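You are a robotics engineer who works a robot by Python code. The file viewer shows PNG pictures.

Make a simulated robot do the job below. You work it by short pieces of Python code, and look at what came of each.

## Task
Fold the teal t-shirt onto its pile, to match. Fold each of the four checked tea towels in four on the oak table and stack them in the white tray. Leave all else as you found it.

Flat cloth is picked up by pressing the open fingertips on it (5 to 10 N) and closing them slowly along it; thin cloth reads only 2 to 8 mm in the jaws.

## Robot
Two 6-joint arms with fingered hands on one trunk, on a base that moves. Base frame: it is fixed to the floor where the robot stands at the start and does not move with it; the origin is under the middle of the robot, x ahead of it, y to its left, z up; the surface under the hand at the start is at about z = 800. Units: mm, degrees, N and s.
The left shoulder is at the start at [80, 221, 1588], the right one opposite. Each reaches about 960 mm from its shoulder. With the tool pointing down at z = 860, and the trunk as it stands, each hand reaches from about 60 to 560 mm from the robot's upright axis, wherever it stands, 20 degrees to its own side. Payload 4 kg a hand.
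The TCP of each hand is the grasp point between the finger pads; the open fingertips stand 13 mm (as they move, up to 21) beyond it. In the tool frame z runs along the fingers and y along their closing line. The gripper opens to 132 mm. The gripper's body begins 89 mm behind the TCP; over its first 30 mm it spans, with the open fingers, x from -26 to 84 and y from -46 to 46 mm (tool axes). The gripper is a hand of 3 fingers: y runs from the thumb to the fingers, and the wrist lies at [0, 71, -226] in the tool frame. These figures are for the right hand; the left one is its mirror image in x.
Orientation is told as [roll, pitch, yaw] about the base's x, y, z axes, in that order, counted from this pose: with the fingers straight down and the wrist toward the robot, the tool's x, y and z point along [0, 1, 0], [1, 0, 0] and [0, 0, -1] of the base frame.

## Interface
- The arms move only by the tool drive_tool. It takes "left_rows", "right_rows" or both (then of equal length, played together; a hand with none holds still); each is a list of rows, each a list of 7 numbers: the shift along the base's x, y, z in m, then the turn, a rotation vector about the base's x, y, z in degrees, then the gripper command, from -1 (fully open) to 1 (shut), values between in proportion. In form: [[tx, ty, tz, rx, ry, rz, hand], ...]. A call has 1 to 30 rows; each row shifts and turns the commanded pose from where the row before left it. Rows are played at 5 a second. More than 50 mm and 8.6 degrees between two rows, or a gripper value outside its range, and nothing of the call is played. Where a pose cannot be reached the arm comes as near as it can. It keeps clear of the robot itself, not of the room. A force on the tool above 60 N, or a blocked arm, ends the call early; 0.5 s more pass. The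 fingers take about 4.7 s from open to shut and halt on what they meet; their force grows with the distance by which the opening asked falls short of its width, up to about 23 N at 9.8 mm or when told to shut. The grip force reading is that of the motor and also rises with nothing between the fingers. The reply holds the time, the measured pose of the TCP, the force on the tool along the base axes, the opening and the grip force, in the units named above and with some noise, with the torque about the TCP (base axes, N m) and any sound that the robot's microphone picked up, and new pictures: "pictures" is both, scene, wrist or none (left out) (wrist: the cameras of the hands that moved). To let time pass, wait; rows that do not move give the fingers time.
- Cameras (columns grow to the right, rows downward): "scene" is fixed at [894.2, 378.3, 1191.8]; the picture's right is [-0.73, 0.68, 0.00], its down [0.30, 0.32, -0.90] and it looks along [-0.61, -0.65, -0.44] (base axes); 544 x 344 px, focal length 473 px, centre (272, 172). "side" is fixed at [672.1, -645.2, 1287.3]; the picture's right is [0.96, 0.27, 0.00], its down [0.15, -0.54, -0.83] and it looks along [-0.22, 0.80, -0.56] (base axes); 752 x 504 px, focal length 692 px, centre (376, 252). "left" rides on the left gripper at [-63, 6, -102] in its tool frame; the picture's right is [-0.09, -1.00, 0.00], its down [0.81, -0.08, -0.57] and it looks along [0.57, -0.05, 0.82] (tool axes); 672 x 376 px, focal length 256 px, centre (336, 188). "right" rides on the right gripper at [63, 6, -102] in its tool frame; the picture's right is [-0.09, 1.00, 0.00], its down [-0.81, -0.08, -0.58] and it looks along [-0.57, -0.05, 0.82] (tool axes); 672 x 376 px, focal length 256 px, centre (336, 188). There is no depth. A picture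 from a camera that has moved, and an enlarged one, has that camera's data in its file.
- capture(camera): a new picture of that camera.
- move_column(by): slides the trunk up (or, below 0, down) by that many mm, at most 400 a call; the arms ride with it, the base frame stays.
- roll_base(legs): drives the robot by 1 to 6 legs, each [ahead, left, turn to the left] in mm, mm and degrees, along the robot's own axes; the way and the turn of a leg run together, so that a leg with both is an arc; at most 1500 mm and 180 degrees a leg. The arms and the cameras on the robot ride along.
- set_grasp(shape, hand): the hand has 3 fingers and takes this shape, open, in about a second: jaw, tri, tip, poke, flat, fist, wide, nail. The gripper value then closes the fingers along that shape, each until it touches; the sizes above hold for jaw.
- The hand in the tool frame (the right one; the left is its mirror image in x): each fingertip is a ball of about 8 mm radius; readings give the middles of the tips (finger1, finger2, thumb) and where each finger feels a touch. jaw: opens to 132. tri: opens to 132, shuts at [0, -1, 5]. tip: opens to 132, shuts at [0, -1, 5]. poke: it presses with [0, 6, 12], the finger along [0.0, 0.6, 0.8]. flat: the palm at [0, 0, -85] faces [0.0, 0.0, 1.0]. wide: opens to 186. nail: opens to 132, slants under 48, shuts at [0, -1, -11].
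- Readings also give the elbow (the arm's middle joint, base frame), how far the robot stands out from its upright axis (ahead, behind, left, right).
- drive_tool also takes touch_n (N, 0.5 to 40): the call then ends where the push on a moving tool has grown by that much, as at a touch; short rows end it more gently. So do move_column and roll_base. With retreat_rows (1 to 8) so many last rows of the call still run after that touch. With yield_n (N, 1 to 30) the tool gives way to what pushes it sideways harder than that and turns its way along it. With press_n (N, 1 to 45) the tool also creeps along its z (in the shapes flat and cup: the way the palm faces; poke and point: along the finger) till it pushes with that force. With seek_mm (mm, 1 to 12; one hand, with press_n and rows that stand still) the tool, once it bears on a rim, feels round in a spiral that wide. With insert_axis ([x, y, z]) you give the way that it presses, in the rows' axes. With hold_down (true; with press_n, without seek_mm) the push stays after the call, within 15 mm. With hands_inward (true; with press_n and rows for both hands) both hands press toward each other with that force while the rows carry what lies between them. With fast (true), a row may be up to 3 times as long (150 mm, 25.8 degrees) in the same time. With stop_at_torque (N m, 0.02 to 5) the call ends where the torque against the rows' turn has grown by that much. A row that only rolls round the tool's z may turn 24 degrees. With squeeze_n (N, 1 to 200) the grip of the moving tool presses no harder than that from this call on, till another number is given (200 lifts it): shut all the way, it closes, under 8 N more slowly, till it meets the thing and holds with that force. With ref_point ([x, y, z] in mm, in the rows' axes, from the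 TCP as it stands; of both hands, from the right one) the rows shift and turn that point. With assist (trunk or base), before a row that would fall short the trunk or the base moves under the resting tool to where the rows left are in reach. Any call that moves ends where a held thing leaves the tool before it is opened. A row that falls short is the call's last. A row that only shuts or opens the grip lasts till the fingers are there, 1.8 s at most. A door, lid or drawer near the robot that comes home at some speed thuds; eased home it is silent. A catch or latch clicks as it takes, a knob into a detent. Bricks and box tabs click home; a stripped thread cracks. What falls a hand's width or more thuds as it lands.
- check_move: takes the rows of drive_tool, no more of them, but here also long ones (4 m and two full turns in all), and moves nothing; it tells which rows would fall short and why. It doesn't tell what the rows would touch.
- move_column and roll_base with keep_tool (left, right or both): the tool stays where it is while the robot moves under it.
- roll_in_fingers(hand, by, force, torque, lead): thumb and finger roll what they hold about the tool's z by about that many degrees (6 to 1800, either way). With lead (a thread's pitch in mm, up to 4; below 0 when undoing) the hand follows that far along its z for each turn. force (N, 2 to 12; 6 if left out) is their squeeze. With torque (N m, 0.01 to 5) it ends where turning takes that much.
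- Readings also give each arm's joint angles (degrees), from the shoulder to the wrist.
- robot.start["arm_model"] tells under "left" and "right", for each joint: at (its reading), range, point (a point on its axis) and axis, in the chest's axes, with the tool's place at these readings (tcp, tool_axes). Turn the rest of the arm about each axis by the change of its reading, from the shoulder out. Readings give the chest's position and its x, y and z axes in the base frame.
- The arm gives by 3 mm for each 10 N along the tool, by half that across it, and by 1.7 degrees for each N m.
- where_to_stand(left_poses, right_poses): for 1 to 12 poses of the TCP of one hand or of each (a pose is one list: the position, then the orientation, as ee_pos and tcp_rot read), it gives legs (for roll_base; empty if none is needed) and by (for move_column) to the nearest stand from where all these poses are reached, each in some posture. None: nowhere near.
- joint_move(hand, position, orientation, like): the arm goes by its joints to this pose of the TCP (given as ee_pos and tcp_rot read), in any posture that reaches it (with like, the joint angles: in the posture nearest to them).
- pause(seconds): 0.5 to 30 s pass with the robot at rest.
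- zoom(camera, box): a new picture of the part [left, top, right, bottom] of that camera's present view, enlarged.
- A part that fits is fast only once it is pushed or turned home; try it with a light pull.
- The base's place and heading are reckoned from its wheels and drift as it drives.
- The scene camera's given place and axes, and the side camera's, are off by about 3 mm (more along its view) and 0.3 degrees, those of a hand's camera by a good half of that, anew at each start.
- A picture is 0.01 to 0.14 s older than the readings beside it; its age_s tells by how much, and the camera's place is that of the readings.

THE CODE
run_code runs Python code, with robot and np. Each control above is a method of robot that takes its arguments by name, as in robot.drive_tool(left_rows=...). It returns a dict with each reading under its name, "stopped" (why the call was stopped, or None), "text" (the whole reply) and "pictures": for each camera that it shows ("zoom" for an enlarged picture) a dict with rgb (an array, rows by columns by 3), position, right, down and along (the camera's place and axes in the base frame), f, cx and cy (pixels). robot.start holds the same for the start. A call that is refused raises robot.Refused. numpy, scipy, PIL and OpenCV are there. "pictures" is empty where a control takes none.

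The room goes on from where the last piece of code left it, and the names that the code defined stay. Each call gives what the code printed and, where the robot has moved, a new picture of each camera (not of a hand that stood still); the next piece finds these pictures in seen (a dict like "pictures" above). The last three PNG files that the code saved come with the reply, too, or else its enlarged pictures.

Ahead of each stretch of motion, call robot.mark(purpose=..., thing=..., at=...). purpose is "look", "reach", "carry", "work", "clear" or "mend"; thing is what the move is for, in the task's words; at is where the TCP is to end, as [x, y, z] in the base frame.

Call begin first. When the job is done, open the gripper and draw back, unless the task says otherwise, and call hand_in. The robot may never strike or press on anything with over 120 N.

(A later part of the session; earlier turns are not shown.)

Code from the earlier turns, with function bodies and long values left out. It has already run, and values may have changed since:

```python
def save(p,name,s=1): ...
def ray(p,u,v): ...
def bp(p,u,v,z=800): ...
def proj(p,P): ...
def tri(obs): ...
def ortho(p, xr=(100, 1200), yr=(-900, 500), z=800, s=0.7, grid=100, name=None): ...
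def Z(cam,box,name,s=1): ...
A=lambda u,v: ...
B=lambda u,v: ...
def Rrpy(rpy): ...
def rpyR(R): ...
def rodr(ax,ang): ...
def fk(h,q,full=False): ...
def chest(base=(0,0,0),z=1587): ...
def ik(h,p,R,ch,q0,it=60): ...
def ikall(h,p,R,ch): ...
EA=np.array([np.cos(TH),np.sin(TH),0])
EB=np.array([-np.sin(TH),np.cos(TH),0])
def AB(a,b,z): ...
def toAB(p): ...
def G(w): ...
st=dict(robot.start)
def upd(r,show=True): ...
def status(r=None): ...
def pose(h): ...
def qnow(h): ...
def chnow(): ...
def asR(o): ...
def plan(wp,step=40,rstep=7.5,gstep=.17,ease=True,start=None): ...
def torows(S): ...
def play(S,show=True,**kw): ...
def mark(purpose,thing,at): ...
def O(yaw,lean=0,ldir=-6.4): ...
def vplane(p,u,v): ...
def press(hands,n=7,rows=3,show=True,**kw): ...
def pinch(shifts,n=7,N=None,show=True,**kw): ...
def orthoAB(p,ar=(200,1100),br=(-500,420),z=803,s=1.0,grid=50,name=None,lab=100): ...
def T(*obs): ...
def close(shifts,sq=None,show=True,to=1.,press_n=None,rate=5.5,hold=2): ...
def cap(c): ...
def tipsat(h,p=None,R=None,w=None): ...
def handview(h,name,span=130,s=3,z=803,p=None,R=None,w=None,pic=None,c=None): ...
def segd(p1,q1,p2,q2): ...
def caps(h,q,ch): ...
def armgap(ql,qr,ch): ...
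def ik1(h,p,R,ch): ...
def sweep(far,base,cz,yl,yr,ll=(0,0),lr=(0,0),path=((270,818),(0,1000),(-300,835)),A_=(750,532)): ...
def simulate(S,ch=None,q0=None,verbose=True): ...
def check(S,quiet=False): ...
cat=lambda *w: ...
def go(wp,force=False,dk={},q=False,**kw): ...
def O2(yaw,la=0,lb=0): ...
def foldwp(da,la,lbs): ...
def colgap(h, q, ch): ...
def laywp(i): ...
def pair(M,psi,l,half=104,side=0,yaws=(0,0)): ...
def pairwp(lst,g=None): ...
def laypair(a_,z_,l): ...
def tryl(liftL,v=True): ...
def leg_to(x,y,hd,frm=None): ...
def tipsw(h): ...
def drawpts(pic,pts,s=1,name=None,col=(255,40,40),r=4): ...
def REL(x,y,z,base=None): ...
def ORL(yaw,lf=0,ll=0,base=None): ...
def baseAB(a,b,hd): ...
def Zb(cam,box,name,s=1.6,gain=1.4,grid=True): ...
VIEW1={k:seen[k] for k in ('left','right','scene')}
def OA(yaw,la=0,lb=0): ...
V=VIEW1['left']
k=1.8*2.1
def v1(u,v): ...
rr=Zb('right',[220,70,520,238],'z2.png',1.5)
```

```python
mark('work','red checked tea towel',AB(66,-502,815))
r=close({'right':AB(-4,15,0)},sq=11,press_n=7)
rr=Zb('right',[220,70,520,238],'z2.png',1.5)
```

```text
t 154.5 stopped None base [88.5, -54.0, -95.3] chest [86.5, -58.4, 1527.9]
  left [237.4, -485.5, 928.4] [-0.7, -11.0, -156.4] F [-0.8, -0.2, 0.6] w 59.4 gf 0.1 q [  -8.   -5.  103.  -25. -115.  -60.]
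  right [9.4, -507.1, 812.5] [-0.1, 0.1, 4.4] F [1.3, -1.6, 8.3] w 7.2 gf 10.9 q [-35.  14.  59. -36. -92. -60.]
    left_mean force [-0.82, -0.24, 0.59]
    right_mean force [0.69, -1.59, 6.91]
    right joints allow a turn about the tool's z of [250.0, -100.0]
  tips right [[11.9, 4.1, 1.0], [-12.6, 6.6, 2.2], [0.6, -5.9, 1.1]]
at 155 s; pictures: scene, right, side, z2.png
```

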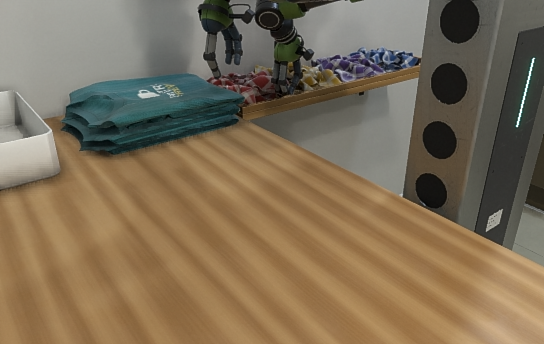

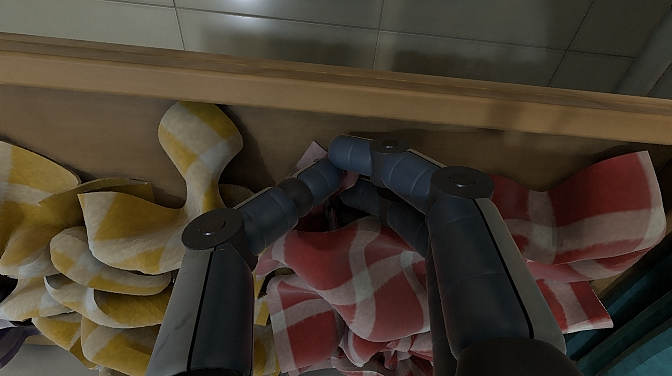

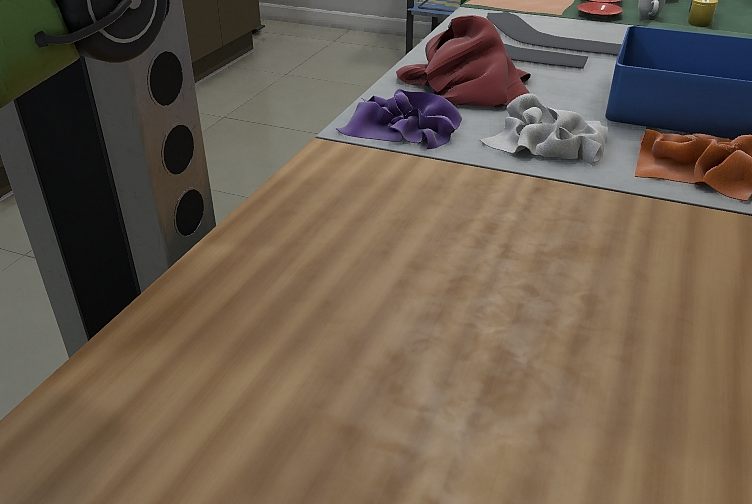

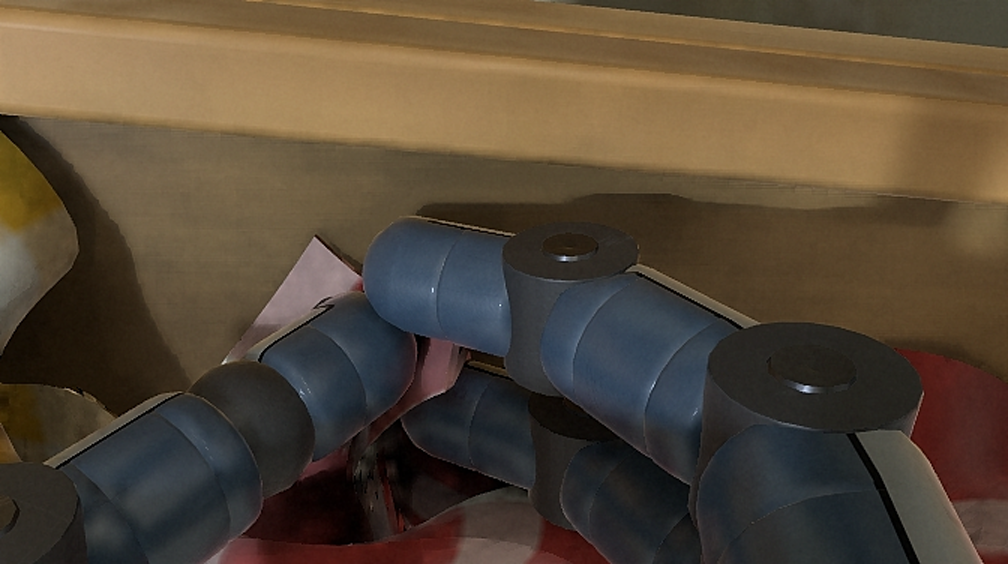

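```python
mark('carry','red checked tea towel',AB(-10,-470,880))
r=go({'right':[(AB(55,-492,850),OA(8),None),(AB(-5,-470,880),OA(0,0,-5),None)]},step=22,q=True)
print(st['right_fingertips'])
c=Zb('scene',[195,45,315,121],'z3.png',2); l=Zb('left',[0,0,340,200],'z1.png',1.6)
```

```text
t 156.6 stopped None base [88.5, -54.0, -95.3] chest [85.9, -58.7, 1527.8]
  left [237.0, -485.8, 928.4] [-0.7, -11.0, -156.4] F [-0.9, -0.3, 0.7] w 59.4 gf 0.2 q [  -8.   -5.  103.  -25. -115.  -60.]
  right [-58.0, -464.6, 876.7] [-4.7, 0.1, -6.3] F [0.6, -0.4, -0.4] w 6.1 gf 10.7 q [ -30.   -1.   89.  -37. -104.  -61.]
    right joints allow a turn about the tool's z of [20.0, -100.0]
[[11.9, 4.1, 1.0], [-11.6, 7.6, 3.4], [0.6, -5.9, 1.1]]
at 157 s; pictures: scene, right, side, z3.png, z1.png
```

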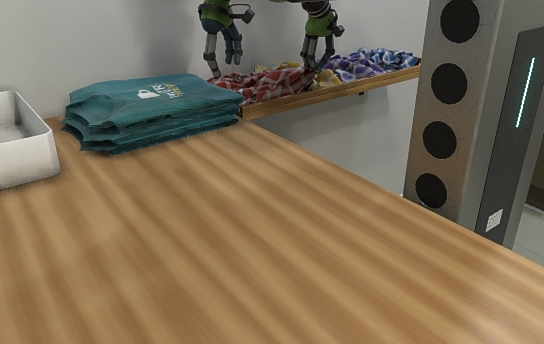

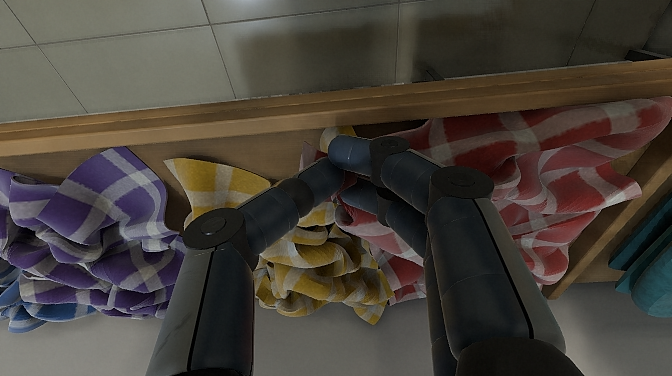

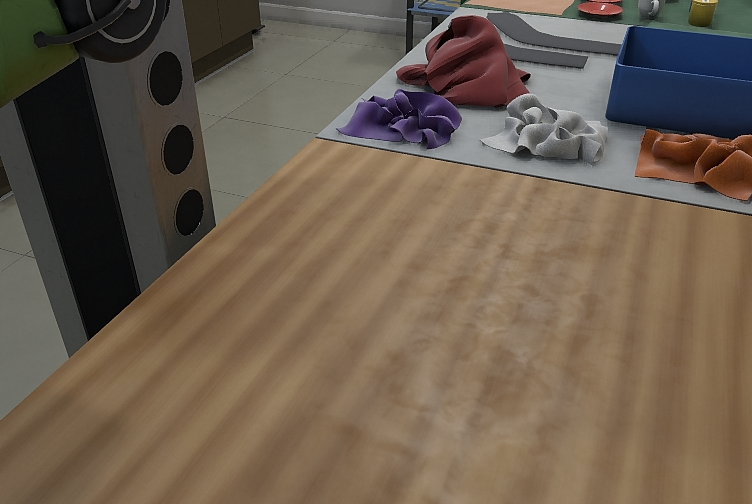

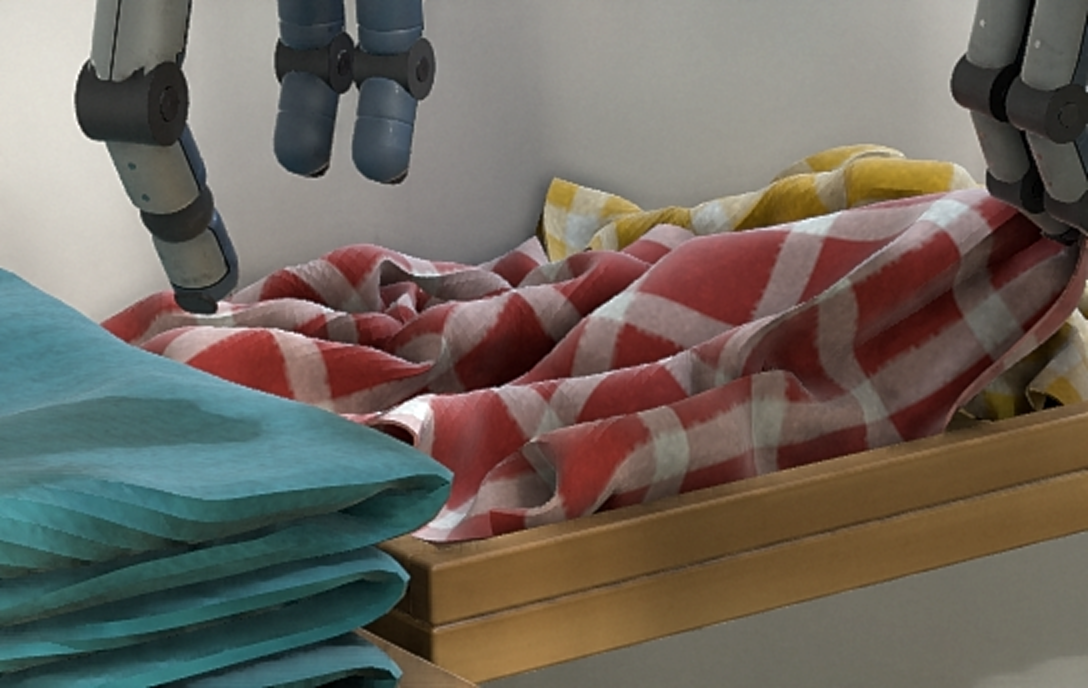

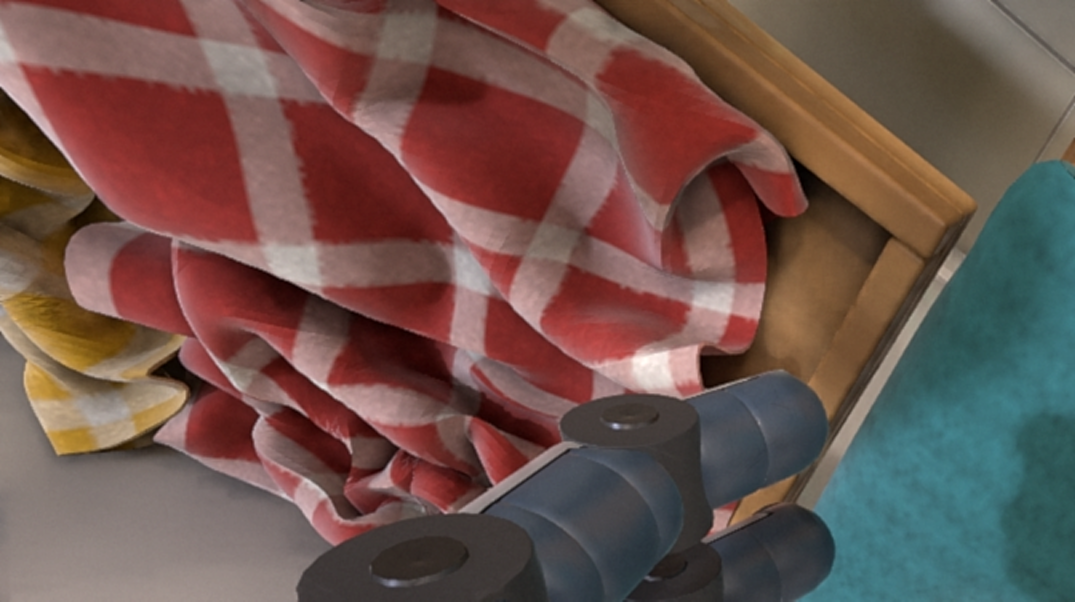

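```python
rr=Zb('right',[470,60,672,260],'z2.png',1.7); l=Zb('left',[150,10,300,140],'z1.png',1.6); c=Zb('scene',[225,70,285,108],'z3.png',1.8)
```

```text
at 157 s; pictures: z2.png, z1.png, z3.png
```

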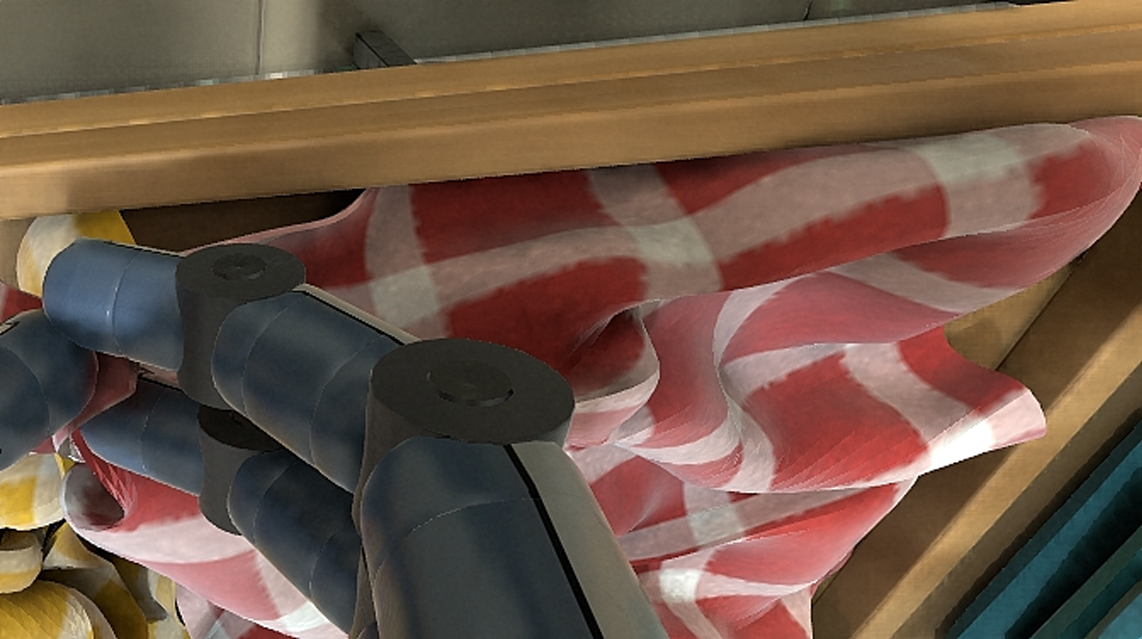

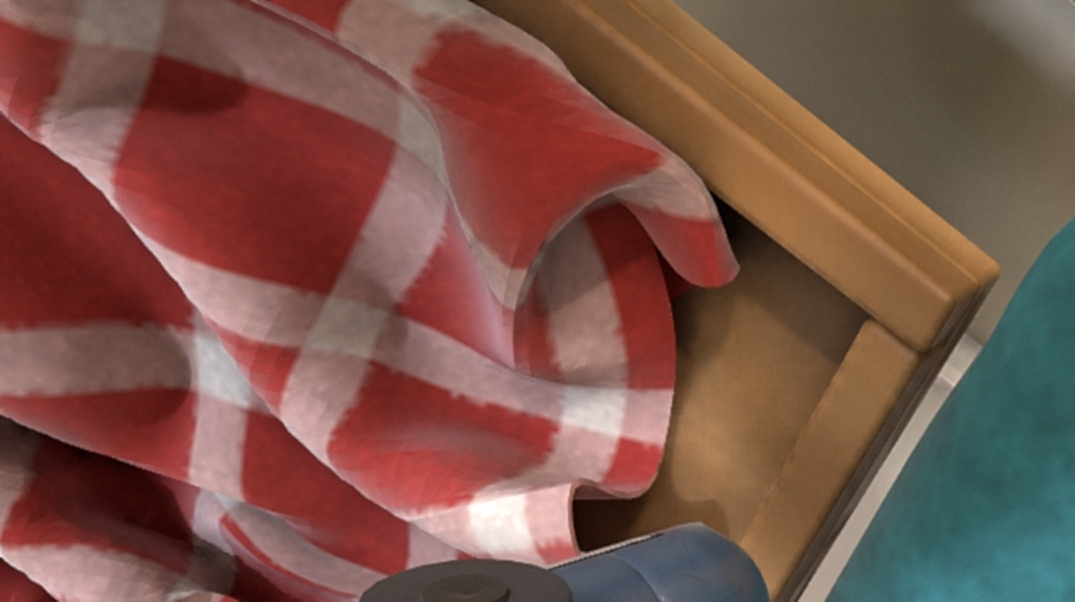

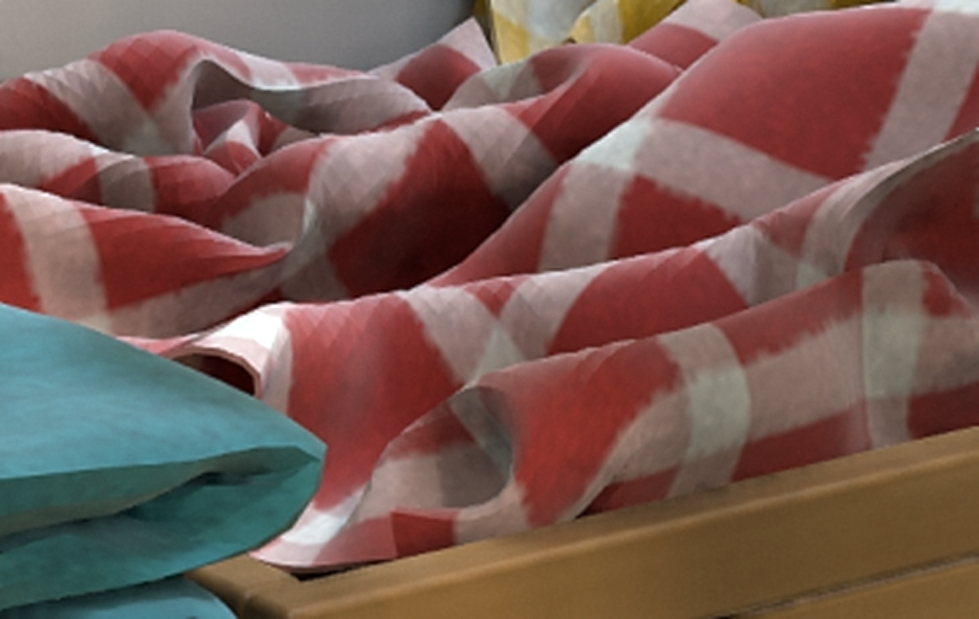

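```python
print('tip',T((l,738,268),(c,392,512)),'stripe',T((l,715,220),(c,455,520)),'arch',T((l,515,300),(c,478,386)))
print('stripe2',T((l,375,40),(c,715,400),(rr,970,170)))
print('rim inner corner',toAB(bp(l,868,320,823)))
mark('reach','red checked tea towel',AB(178,-490,816))
r=go({'left':[(AB(225,-478,905),OA(-165,-5,-3),G(50)),(AB(178,-490,868),OA(-172),G(42))]},step=30)
if r:
    handview('left','o2.png',span=90,s=3.5,z=815)
```

```text
tip (array([ 212.1, -474.6,  825.1]), [(-5.0, -10.8), (-11.2, 0.1)]) stripe (array([ 204.1, -470.7,  823.2]), [(-8.1, -16.5), (-16.8, 1.0)]) arch (array([ 181.9, -499.2,  833.3]), [(-15.3, -25.9), (-27.2, 1.9)])
stripe2 (array([ 152.6, -474.4,  833.9]), [(4.0, -31.4), (-22.1, -11.3), (-16.2, 7.2)])
rim inner corner [ 235.7 -469.4  823. ]
left n 6 maxerr 0.8@0 qmin [ -30.   -4.   76.  -33. -115.  -60.] qmax [  -8.    9.  103.  -25. -108.  -57.] dq 7 elbow z 1151
  arm gap -57@6
NOT PLAYED
left hand would fall short: row 5, 6 (row 5: the arm would meet the other arm; short by 9.0 mm and 1.0 degrees; no clear posture reaches the last pose from here; it does with the base -71.0 mm ahead and -71.0 to the left; it does with the tool turned by [0.0, 15.0, 0.0] degrees about the base axes; with assist the robot looks for a place from which the rows are in reach)
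at 157 s; pictures: scene, side
```

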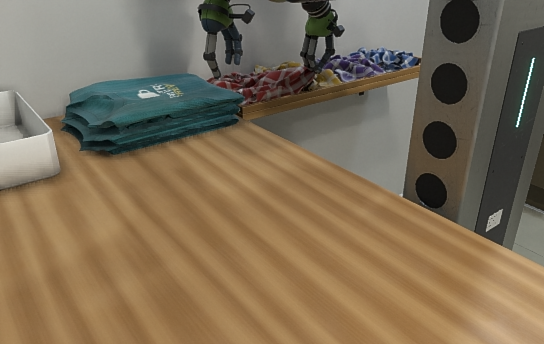

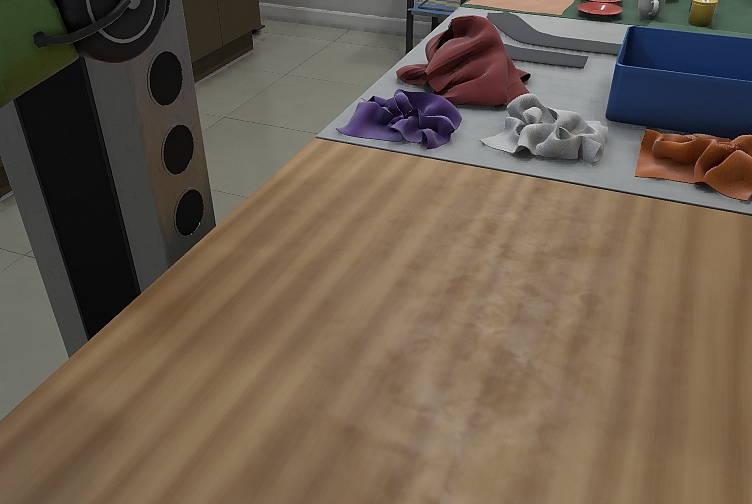

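```python
print([toAB(bp(l,738,268,z)) for z in (812,820,828)])
r=go({'left':[(AB(240,-470,910),OA(-160,-10,-5),G(50)),(AB(186,-490,872),OA(-168,-3,0),G(42))],
      'right':[(AB(-8,-470,878),OA(-5,22,-5),None),(AB(-12,-472,878),OA(-12,38,-5),None)]},step=30,rstep=6)
if r:
    handview('left','o2.png',span=90,s=3.5,z=815); l2=Zb('left',[200,40,480,197],'z1.png',1.6)
```

```text
[array([ 209.9, -480.6,  812. ]), array([ 212.1, -477.5,  820. ]), array([ 214.4, -474.4,  828. ])]
left n 8 maxerr 0.8@0 qmin [ -27.   -4.   79.  -30. -115.  -60.] qmax [  -8.    8.  103.  -25. -109.  -56.] dq 7 elbow z 1151
right n 8 maxerr 0.0@0 qmin [ -30.   -6.   88.  -37. -104.  -74.] qmax [ -4.  -1.  96.  -1. -91. -62.] dq 5 elbow z 1151
  arm gap 74@0
t 159.6 stopped None base [88.5, -54.0, -95.3] chest [85.0, -58.9, 1527.8]
  left [130.1, -507.4, 872.6] [-0.7, -3.3, -174.4] F [-0.5, -0.1, 0.9] w 43.0 gf 0.1 q [ -27.    7.   80.  -30. -109.  -57.]
  right [-65.0, -468.1, 877.9] [3.2, -38.1, -19.4] F [0.9, -0.3, 1.4] w 5.9 gf 11.3 q [ -5.  -6.  94.  -1. -91. -74.]
    left joints allow a turn about the tool's z of [110.0, -10.0]
    right joints allow a turn about the tool's z of [50.0, -80.0]
at 160 s; pictures: scene, right, left, side, o2.png, z1.png
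```

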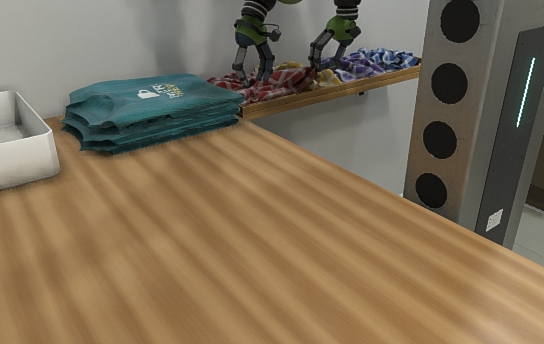

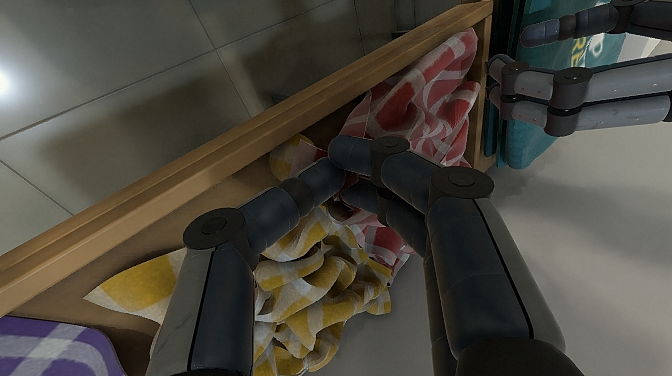

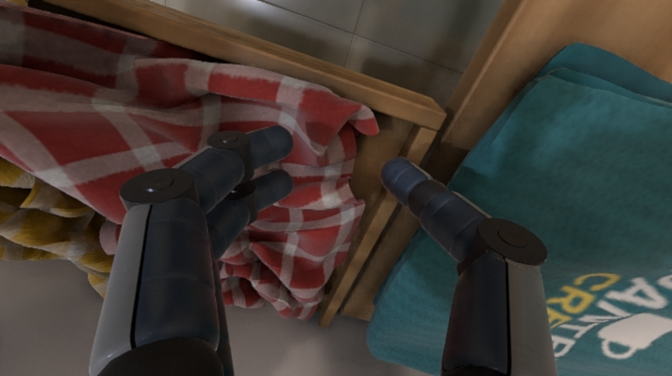

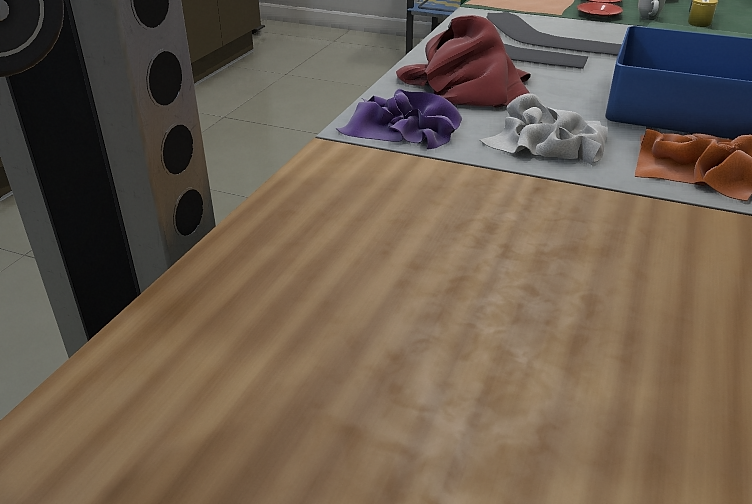

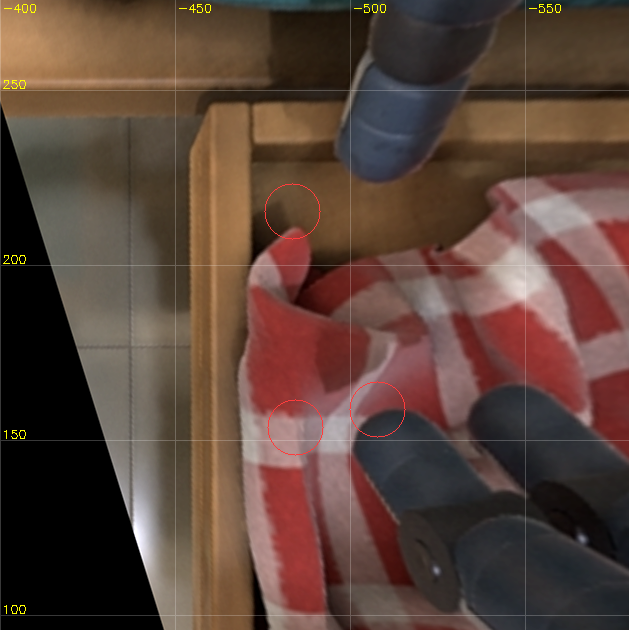

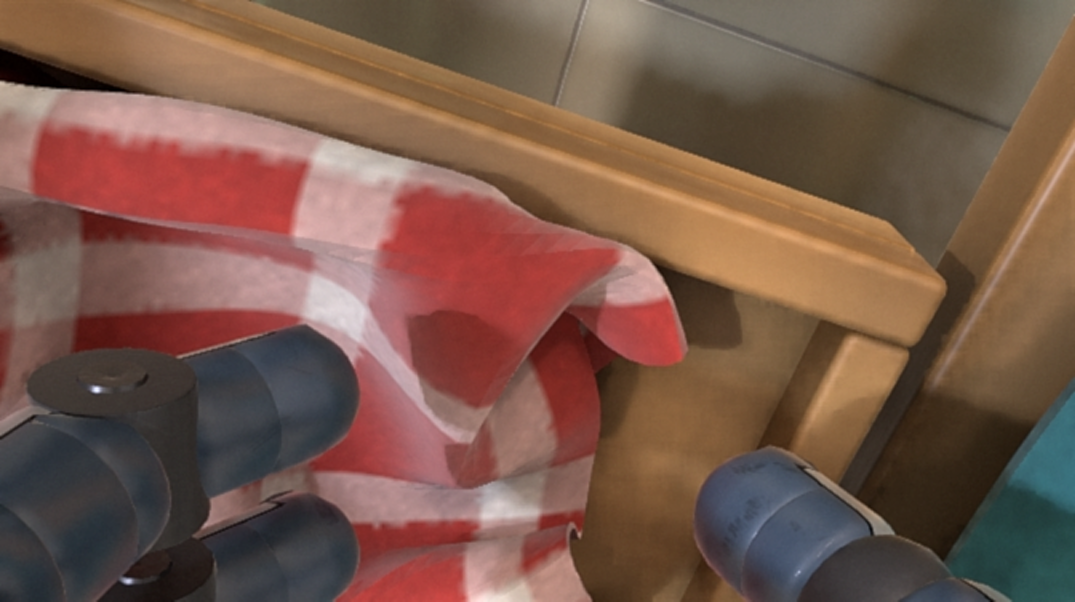

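```python
r=go({'left':[(AB(192,-489,850),OA(-172),G(33)),(AB(192,-488,822),OA(-174),None)]},step=16,q=True,dk=dict(touch_n=6))
l2=Zb('left',[220,80,470,220],'z1.png',1.5)
```

```text
t 162.1 stopped None base [88.5, -54.0, -95.3] chest [84.9, -59.2, 1527.8]
  left [136.5, -507.1, 822.9] [-0.1, 0.2, 179.9] F [-0.4, -0.8, 1.6] w 34.7 gf 0.1 q [ -28.    9.   68.  -33. -100.  -56.]
  right [-64.9, -468.2, 877.8] [3.2, -38.1, -19.4] F [1.5, -0.2, 1.2] w 5.9 gf 10.5 q [ -5.  -6.  94.  -1. -91. -74.]
    left joints allow a turn about the tool's z of [110.0, -240.0]
at 162 s; pictures: scene, left, side, z1.png
```

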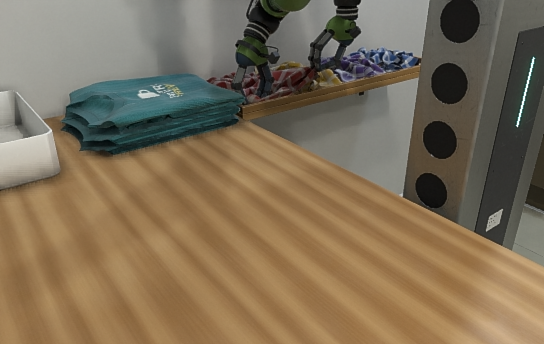

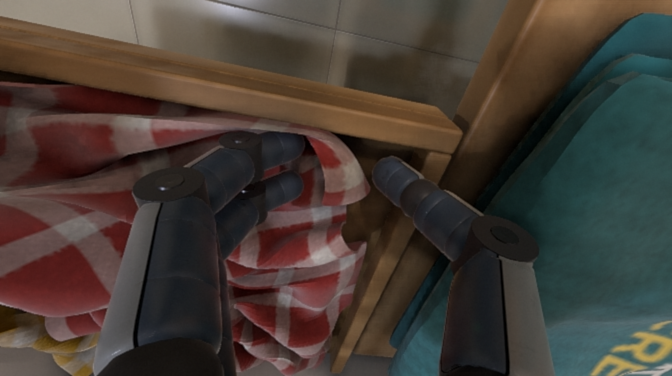

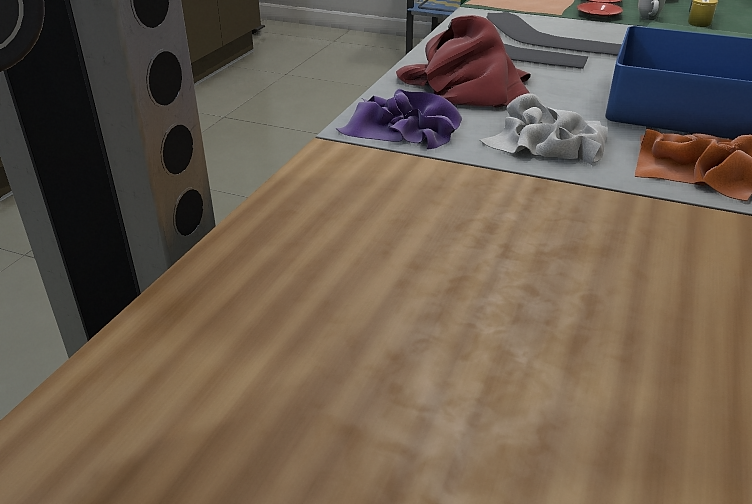

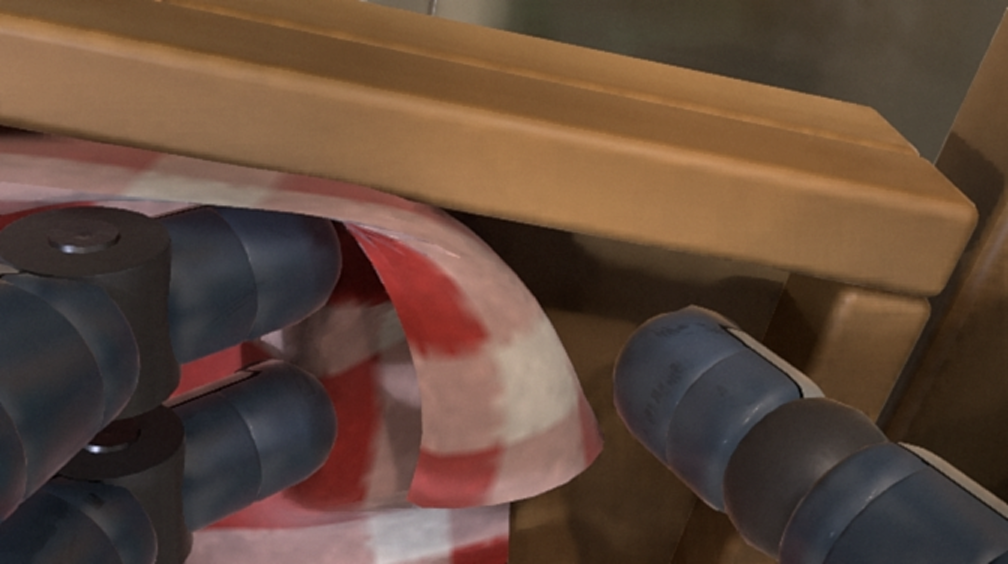

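```python
mark('work','red checked tea towel',AB(192,-488,824))
r=close({'left':AB(0,0,3)},sq=11)
l2=Zb('left',[220,80,470,220],'z1.png',1.5)
```

```text
t 164.8 stopped None base [88.5, -54.0, -95.3] chest [84.7, -59.7, 1527.8]
  left [136.1, -507.7, 824.8] [0.0, 0.2, 180.0] F [-2.0, -4.3, 0.5] w 10.6 gf 10.5 q [ -28.    8.   69.  -33. -100.  -56.]
  right [-65.0, -468.2, 877.7] [3.2, -38.1, -19.4] F [1.4, 0.1, 1.1] w 5.9 gf 10.9 q [ -5.  -6.  94.  -1. -91. -74.]
    left_mean force [-2.09, -4.24, 0.59]
    right_mean force [1.33, 0.11, 1.32]
    left joints allow a turn about the tool's z of [110.0, -240.0]
  tips left [[-11.5, 11.4, 4.2], [11.9, 9.1, 2.7], [0.5, -6.4, 0.6]]
at 165 s; pictures: scene, left, side, z1.png
```

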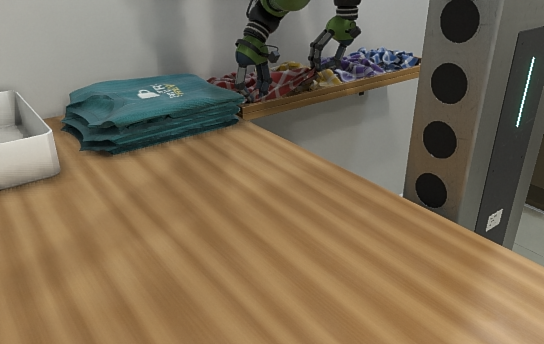

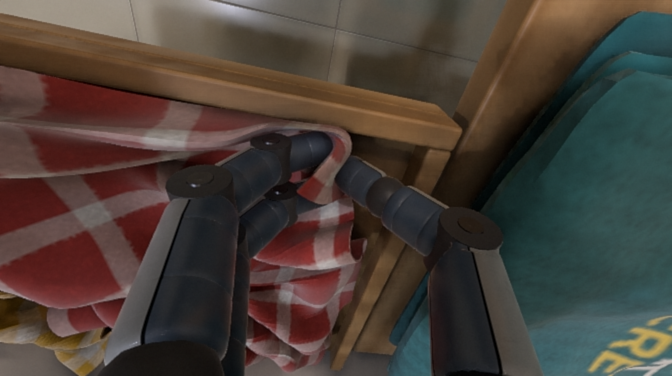

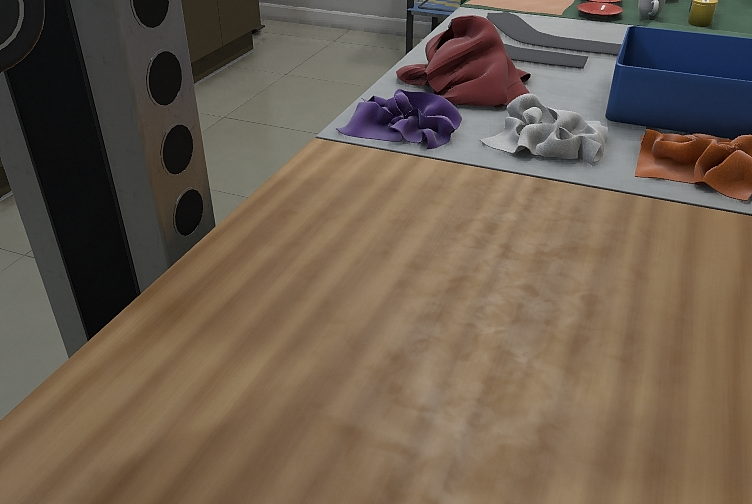

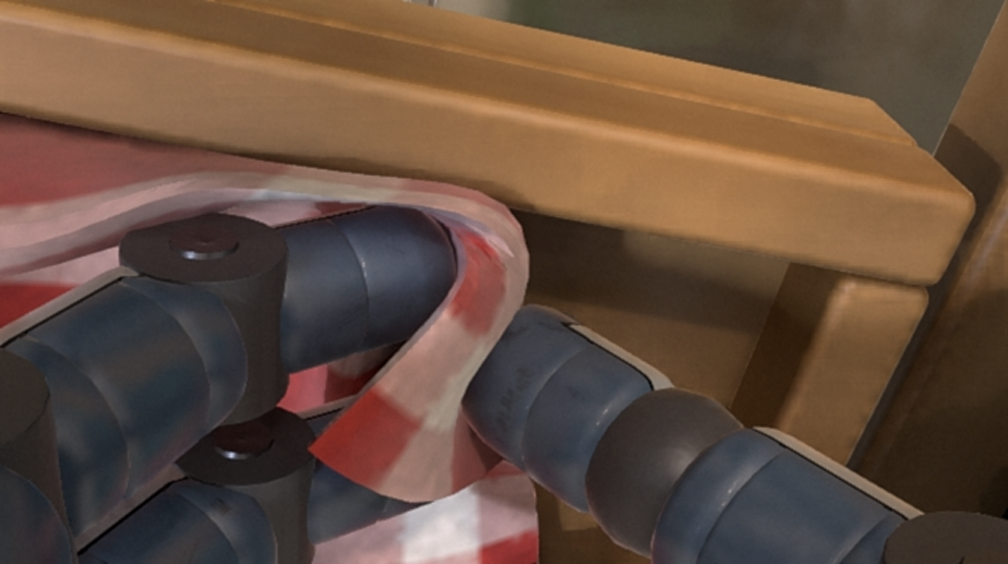

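```python
wp={'left':[(AB(188,-487,880),OA(-170,-8,-8),None),(AB(183,-450,1000),OA(-160,-16,-25),None),(AB(180,-400,1130),OA(-150,-18,-42),None),(AB(180,-385,1200),OA(-145,-18,-50),None)],
    'right':[(AB(-12,-480,900),OA(-14,34,-10),None),(AB(-17,-450,1000),OA(-22,26,-25),None),(AB(-22,-400,1130),OA(-30,20,-42),None),(AB(-22,-385,1200),OA(-35,18,-50),None)]}
mark('carry','red checked tea towel',AB(180,-385,1200))
r=go(wp,step=30)
```

```text
left n 15 maxerr 52.7@15 qmin [ -55.  -24.   68.  -40. -115.  -56.] qmax [ -26.    9.  147.  -25. -100.   -7.] dq 11 elbow z 1151
right n 15 maxerr 64.7@15 qmin [ -53.  -27.   94.  -42. -115.  -74.] qmax [ -4.  -6. 147.  -1. -91.  -6.] dq 10 elbow z 1151
  arm gap -3@15
NOT PLAYED
left hand would fall short: row 12, 13, 14, 15 (row 12: joint 3, 5 at its end (1 is at the shoulder); short by 7.0 mm and 1.0 degrees; no clear posture reaches the last pose from here; it does with the base -141.0 mm ahead and -141.0 to the left; with assist the robot looks for a place from which the rows are in reach)
right hand would fall short: row 12, 13, 14, 15 (row 12: joint 3 at its end (1 is at the shoulder); short by 24.0 mm and 3.0 degrees; no clear posture reaches the last pose from here; it does with the base -141.0 mm ahead and 141.0 to the left; with assist the robot looks for a place from which the rows are in reach)
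at 165 s; pictures: scene, side
```

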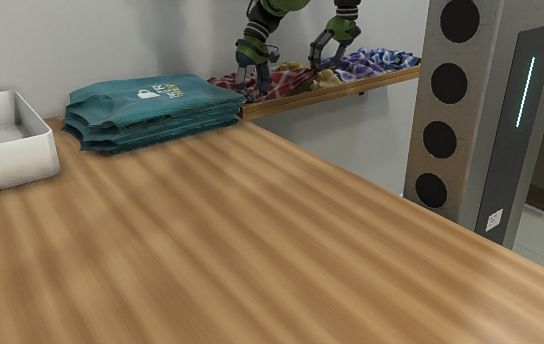

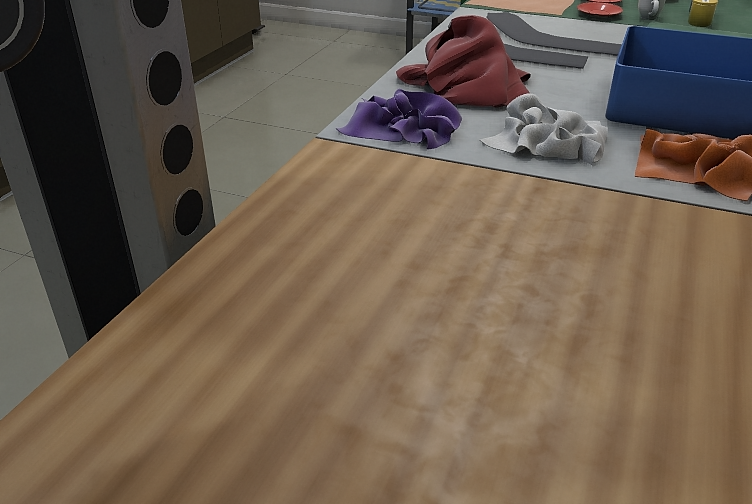

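```python
r=upd(robot.move_column(by=59))
wp={'left':[(AB(186,-495,960),OA(-166,-12,-15),None),(AB(183,-505,1080),OA(-158,-20,-36),None),(AB(182,-510,1215),OA(-150,-22,-55),None)],
    'right':[(AB(-14,-490,975),OA(-16,32,-16),None),(AB(-19,-505,1080),OA(-24,26,-36),None),(AB(-22,-510,1215),OA(-30,22,-55),None)]}
r=go(wp,step=30)
```

```text
t 166.7 stopped None base [88.5, -53.9, -95.3] chest [84.9, -59.0, 1586.8]
  left [136.9, -506.2, 883.5] [-0.1, 0.2, 179.8] F [-0.3, -0.4, -0.1] w 4.9 gf 11.2 q [ -28.    8.   69.  -33. -100.  -56.]
  right [-64.8, -468.1, 936.6] [3.3, -38.1, -19.4] F [1.1, -0.1, 0.9] w 5.9 gf 10.9 q [ -5.  -6.  94.  -1. -91. -74.]
left n 13 maxerr 0.0@0 qmin [ -28.  -15.   68.  -33. -101.  -56.] qmax [-24.   9. 139. -23. -98. -31.] dq 10 elbow z 1210
right n 13 maxerr 0.0@0 qmin [-21. -18.  93. -24. -98. -74.] qmax [ -4.  -6. 142.  -1. -90. -34.] dq 5 elbow z 1210
  arm gap 74@0
t 170.9 stopped None base [88.5, -54.0, -95.3] chest [85.5, -57.8, 1586.9]
  left [124.9, -527.4, 1215.5] [46.4, -42.4, -175.4] F [-1.0, 0.7, 1.9] w 5.0 gf 11.1 q [ -28.  -15.  140.  -26. -100.  -31.]
  right [-78.3, -503.7, 1216.1] [-46.0, -42.7, -17.7] F [2.1, 0.5, 1.0] w 5.9 gf 11.2 q [-21. -18. 142. -24. -98. -34.]
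    left joints allow a turn about the tool's z of [300.0, -360.0]
    right joints allow a turn about the tool's z of [360.0, -120.0]
at 171 s; pictures: scene, right, left, side
```

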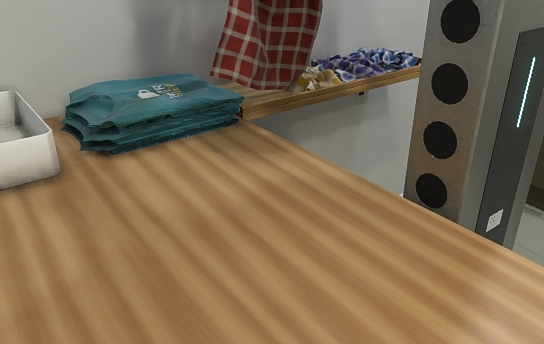

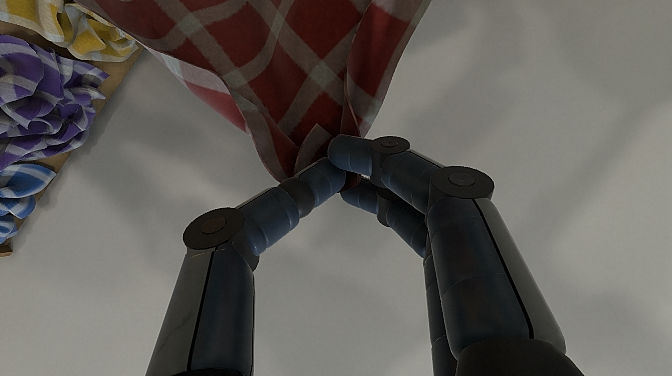

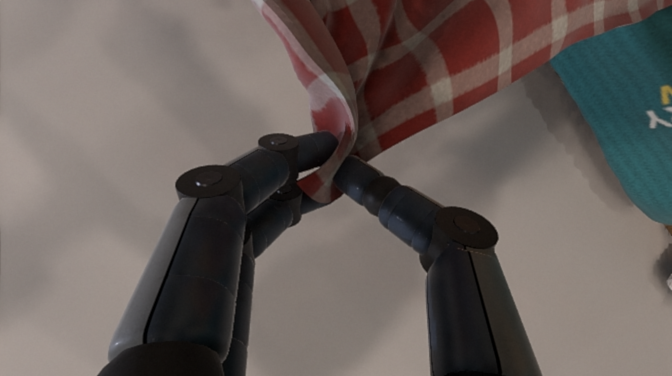

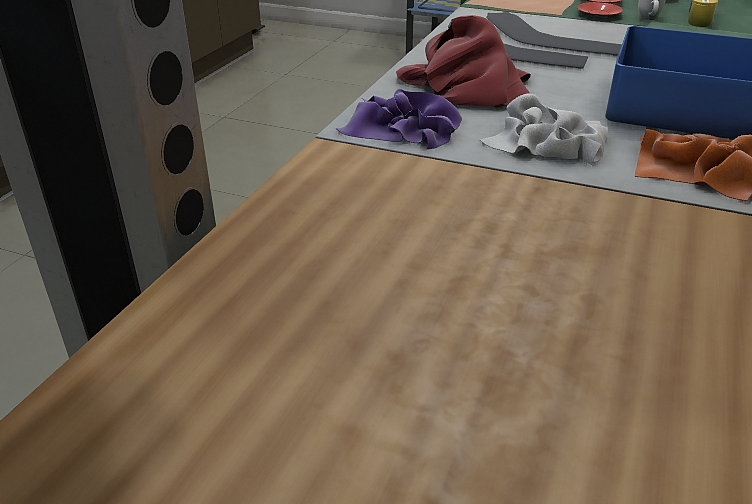

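```python
c=Zb('scene',[190,0,360,108],'z3.png',1.8); sc=cap('scene')
def bpb(p,u,v,b):
    o,d=ray(p,u,v); t=(b-o@EB)/(d@EB); return toAB(o+t*d)
def bpa(p,u,v,a):
    o,d=ray(p,u,v); t=(a-o@EA)/(d@EA); return toAB(o+t*d)
for uv in [(210,75),(250,88),(295,87),(322,10),(229,0)]: print(uv,[bpb(sc,*uv,b) for b in (-490,-520,-550)])
a=Zb('right',[60,0,450,218],'z1.png',1.4); l=Zb('left',[240,0,672,240],'z2.png',1.4)
```

```text
(210, 75) [array([ 308.1, -490. ,  904.1]), array([ 291.4, -520. ,  895.1]), array([ 274.6, -550. ,  886.2])]
(250, 88) [array([ 195.7, -490. ,  853.2]), array([ 175.5, -520. ,  842.7]), array([ 155.3, -550. ,  832.2])]
(295, 87) [array([  48.6, -490. ,  830.4]), array([  23.8, -520. ,  819.2]), array([  -0.9, -550. ,  808. ])]
(322, 10) [array([ -37.5, -490. , 1022.9]), array([ -65. , -520. , 1017.7]), array([ -92.5, -550. , 1012.4])]
(229, 0) [array([ 247.9, -490. , 1066.6]), array([ 229.3, -520. , 1062.7]), array([ 210.7, -550. , 1058.9])]
at 172 s; pictures: z3.png, z1.png, z2.png
```

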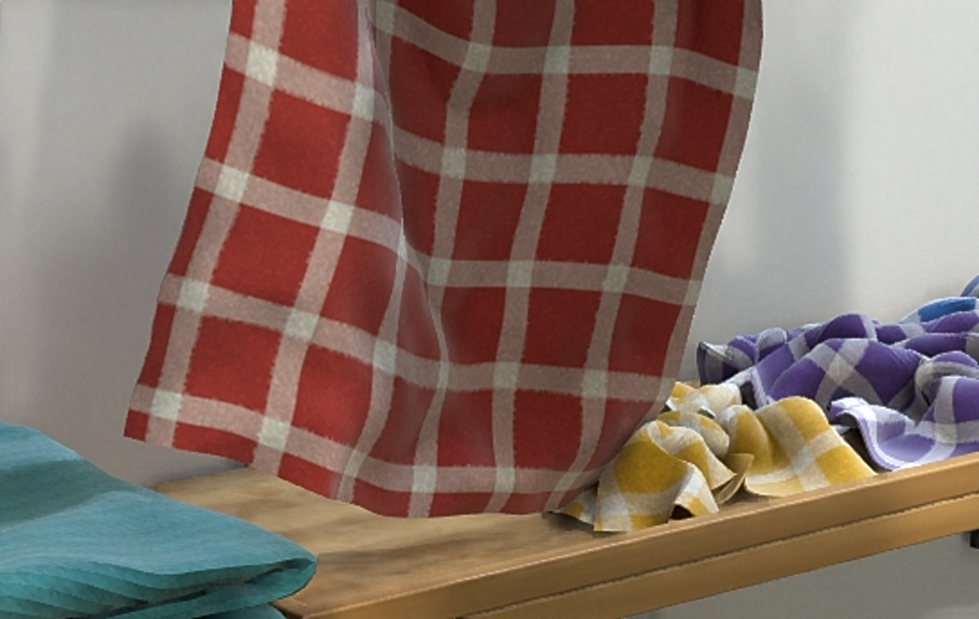

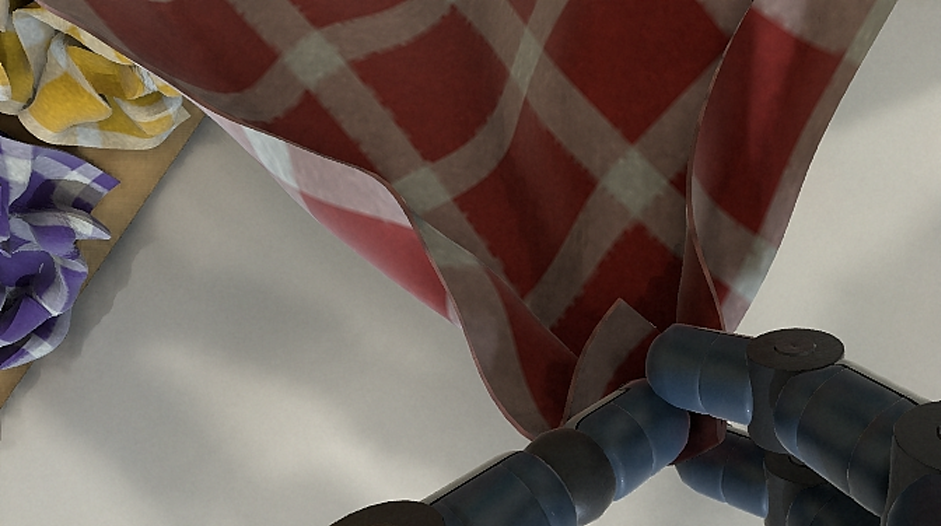

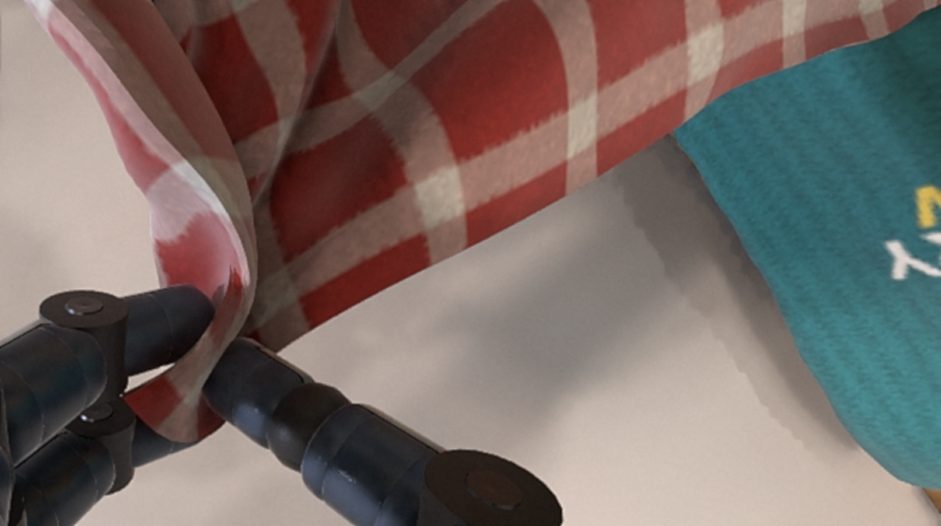

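```python
wp={'left':[(AB(182,-530,1280),OA(-148,-22,-60),None)],'right':[(AB(-22,-530,1280),OA(-32,22,-60),None)]}
mark('carry','red checked tea towel',AB(230,70,1280))
r=go(wp,step=30,q=True)
BT0=baseAB(-250,-30,-6.4); print(BT0,leg_to(*BT0))
if r and not r['stopped']:
    r=upd(robot.roll_base(legs=[leg_to(*BT0)]))
```

```text
t 173.0 stopped None base [88.5, -54.0, -95.3] chest [85.4, -58.0, 1586.9]
  left [121.5, -546.5, 1279.6] [51.4, -45.1, -177.1] F [-1.7, 0.7, 1.1] w 5.0 gf 10.7 q [ -27.   -8.  144.  -28. -106.  -33.]
  right [-80.5, -523.8, 1279.6] [-51.6, -44.9, -15.6] F [2.1, 0.9, 0.5] w 5.9 gf 10.8 q [ -21.  -11.  146.  -25. -104.  -36.]
    left joints allow a turn about the tool's z of [130.0, -210.0]
    right joints allow a turn about the tool's z of [220.0, -120.0]
(-251.78604775633886, -1.9458045232365215, -6.4) [-282.7276108508108, -255.93746005961765, 88.89999999999999]
t 177.3 stopped None base [-262.8, 11.9, -9.8] chest [-259.4, 13.6, 1586.9]
  left [230.7, 14.7, 1279.6] [51.4, -45.2, -91.2] F [-1.6, -1.2, 2.1] w 5.0 gf 11.5 q [ -27.   -8.  144.  -27. -106.  -33.]
  right [193.6, -185.5, 1279.5] [-51.5, -44.9, 70.3] F [-0.7, 2.2, 1.2] w 5.9 gf 11.1 q [ -21.  -11.  146.  -25. -104.  -36.]
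    cut short leg 1
at 177 s; pictures: scene, right, left, side
```

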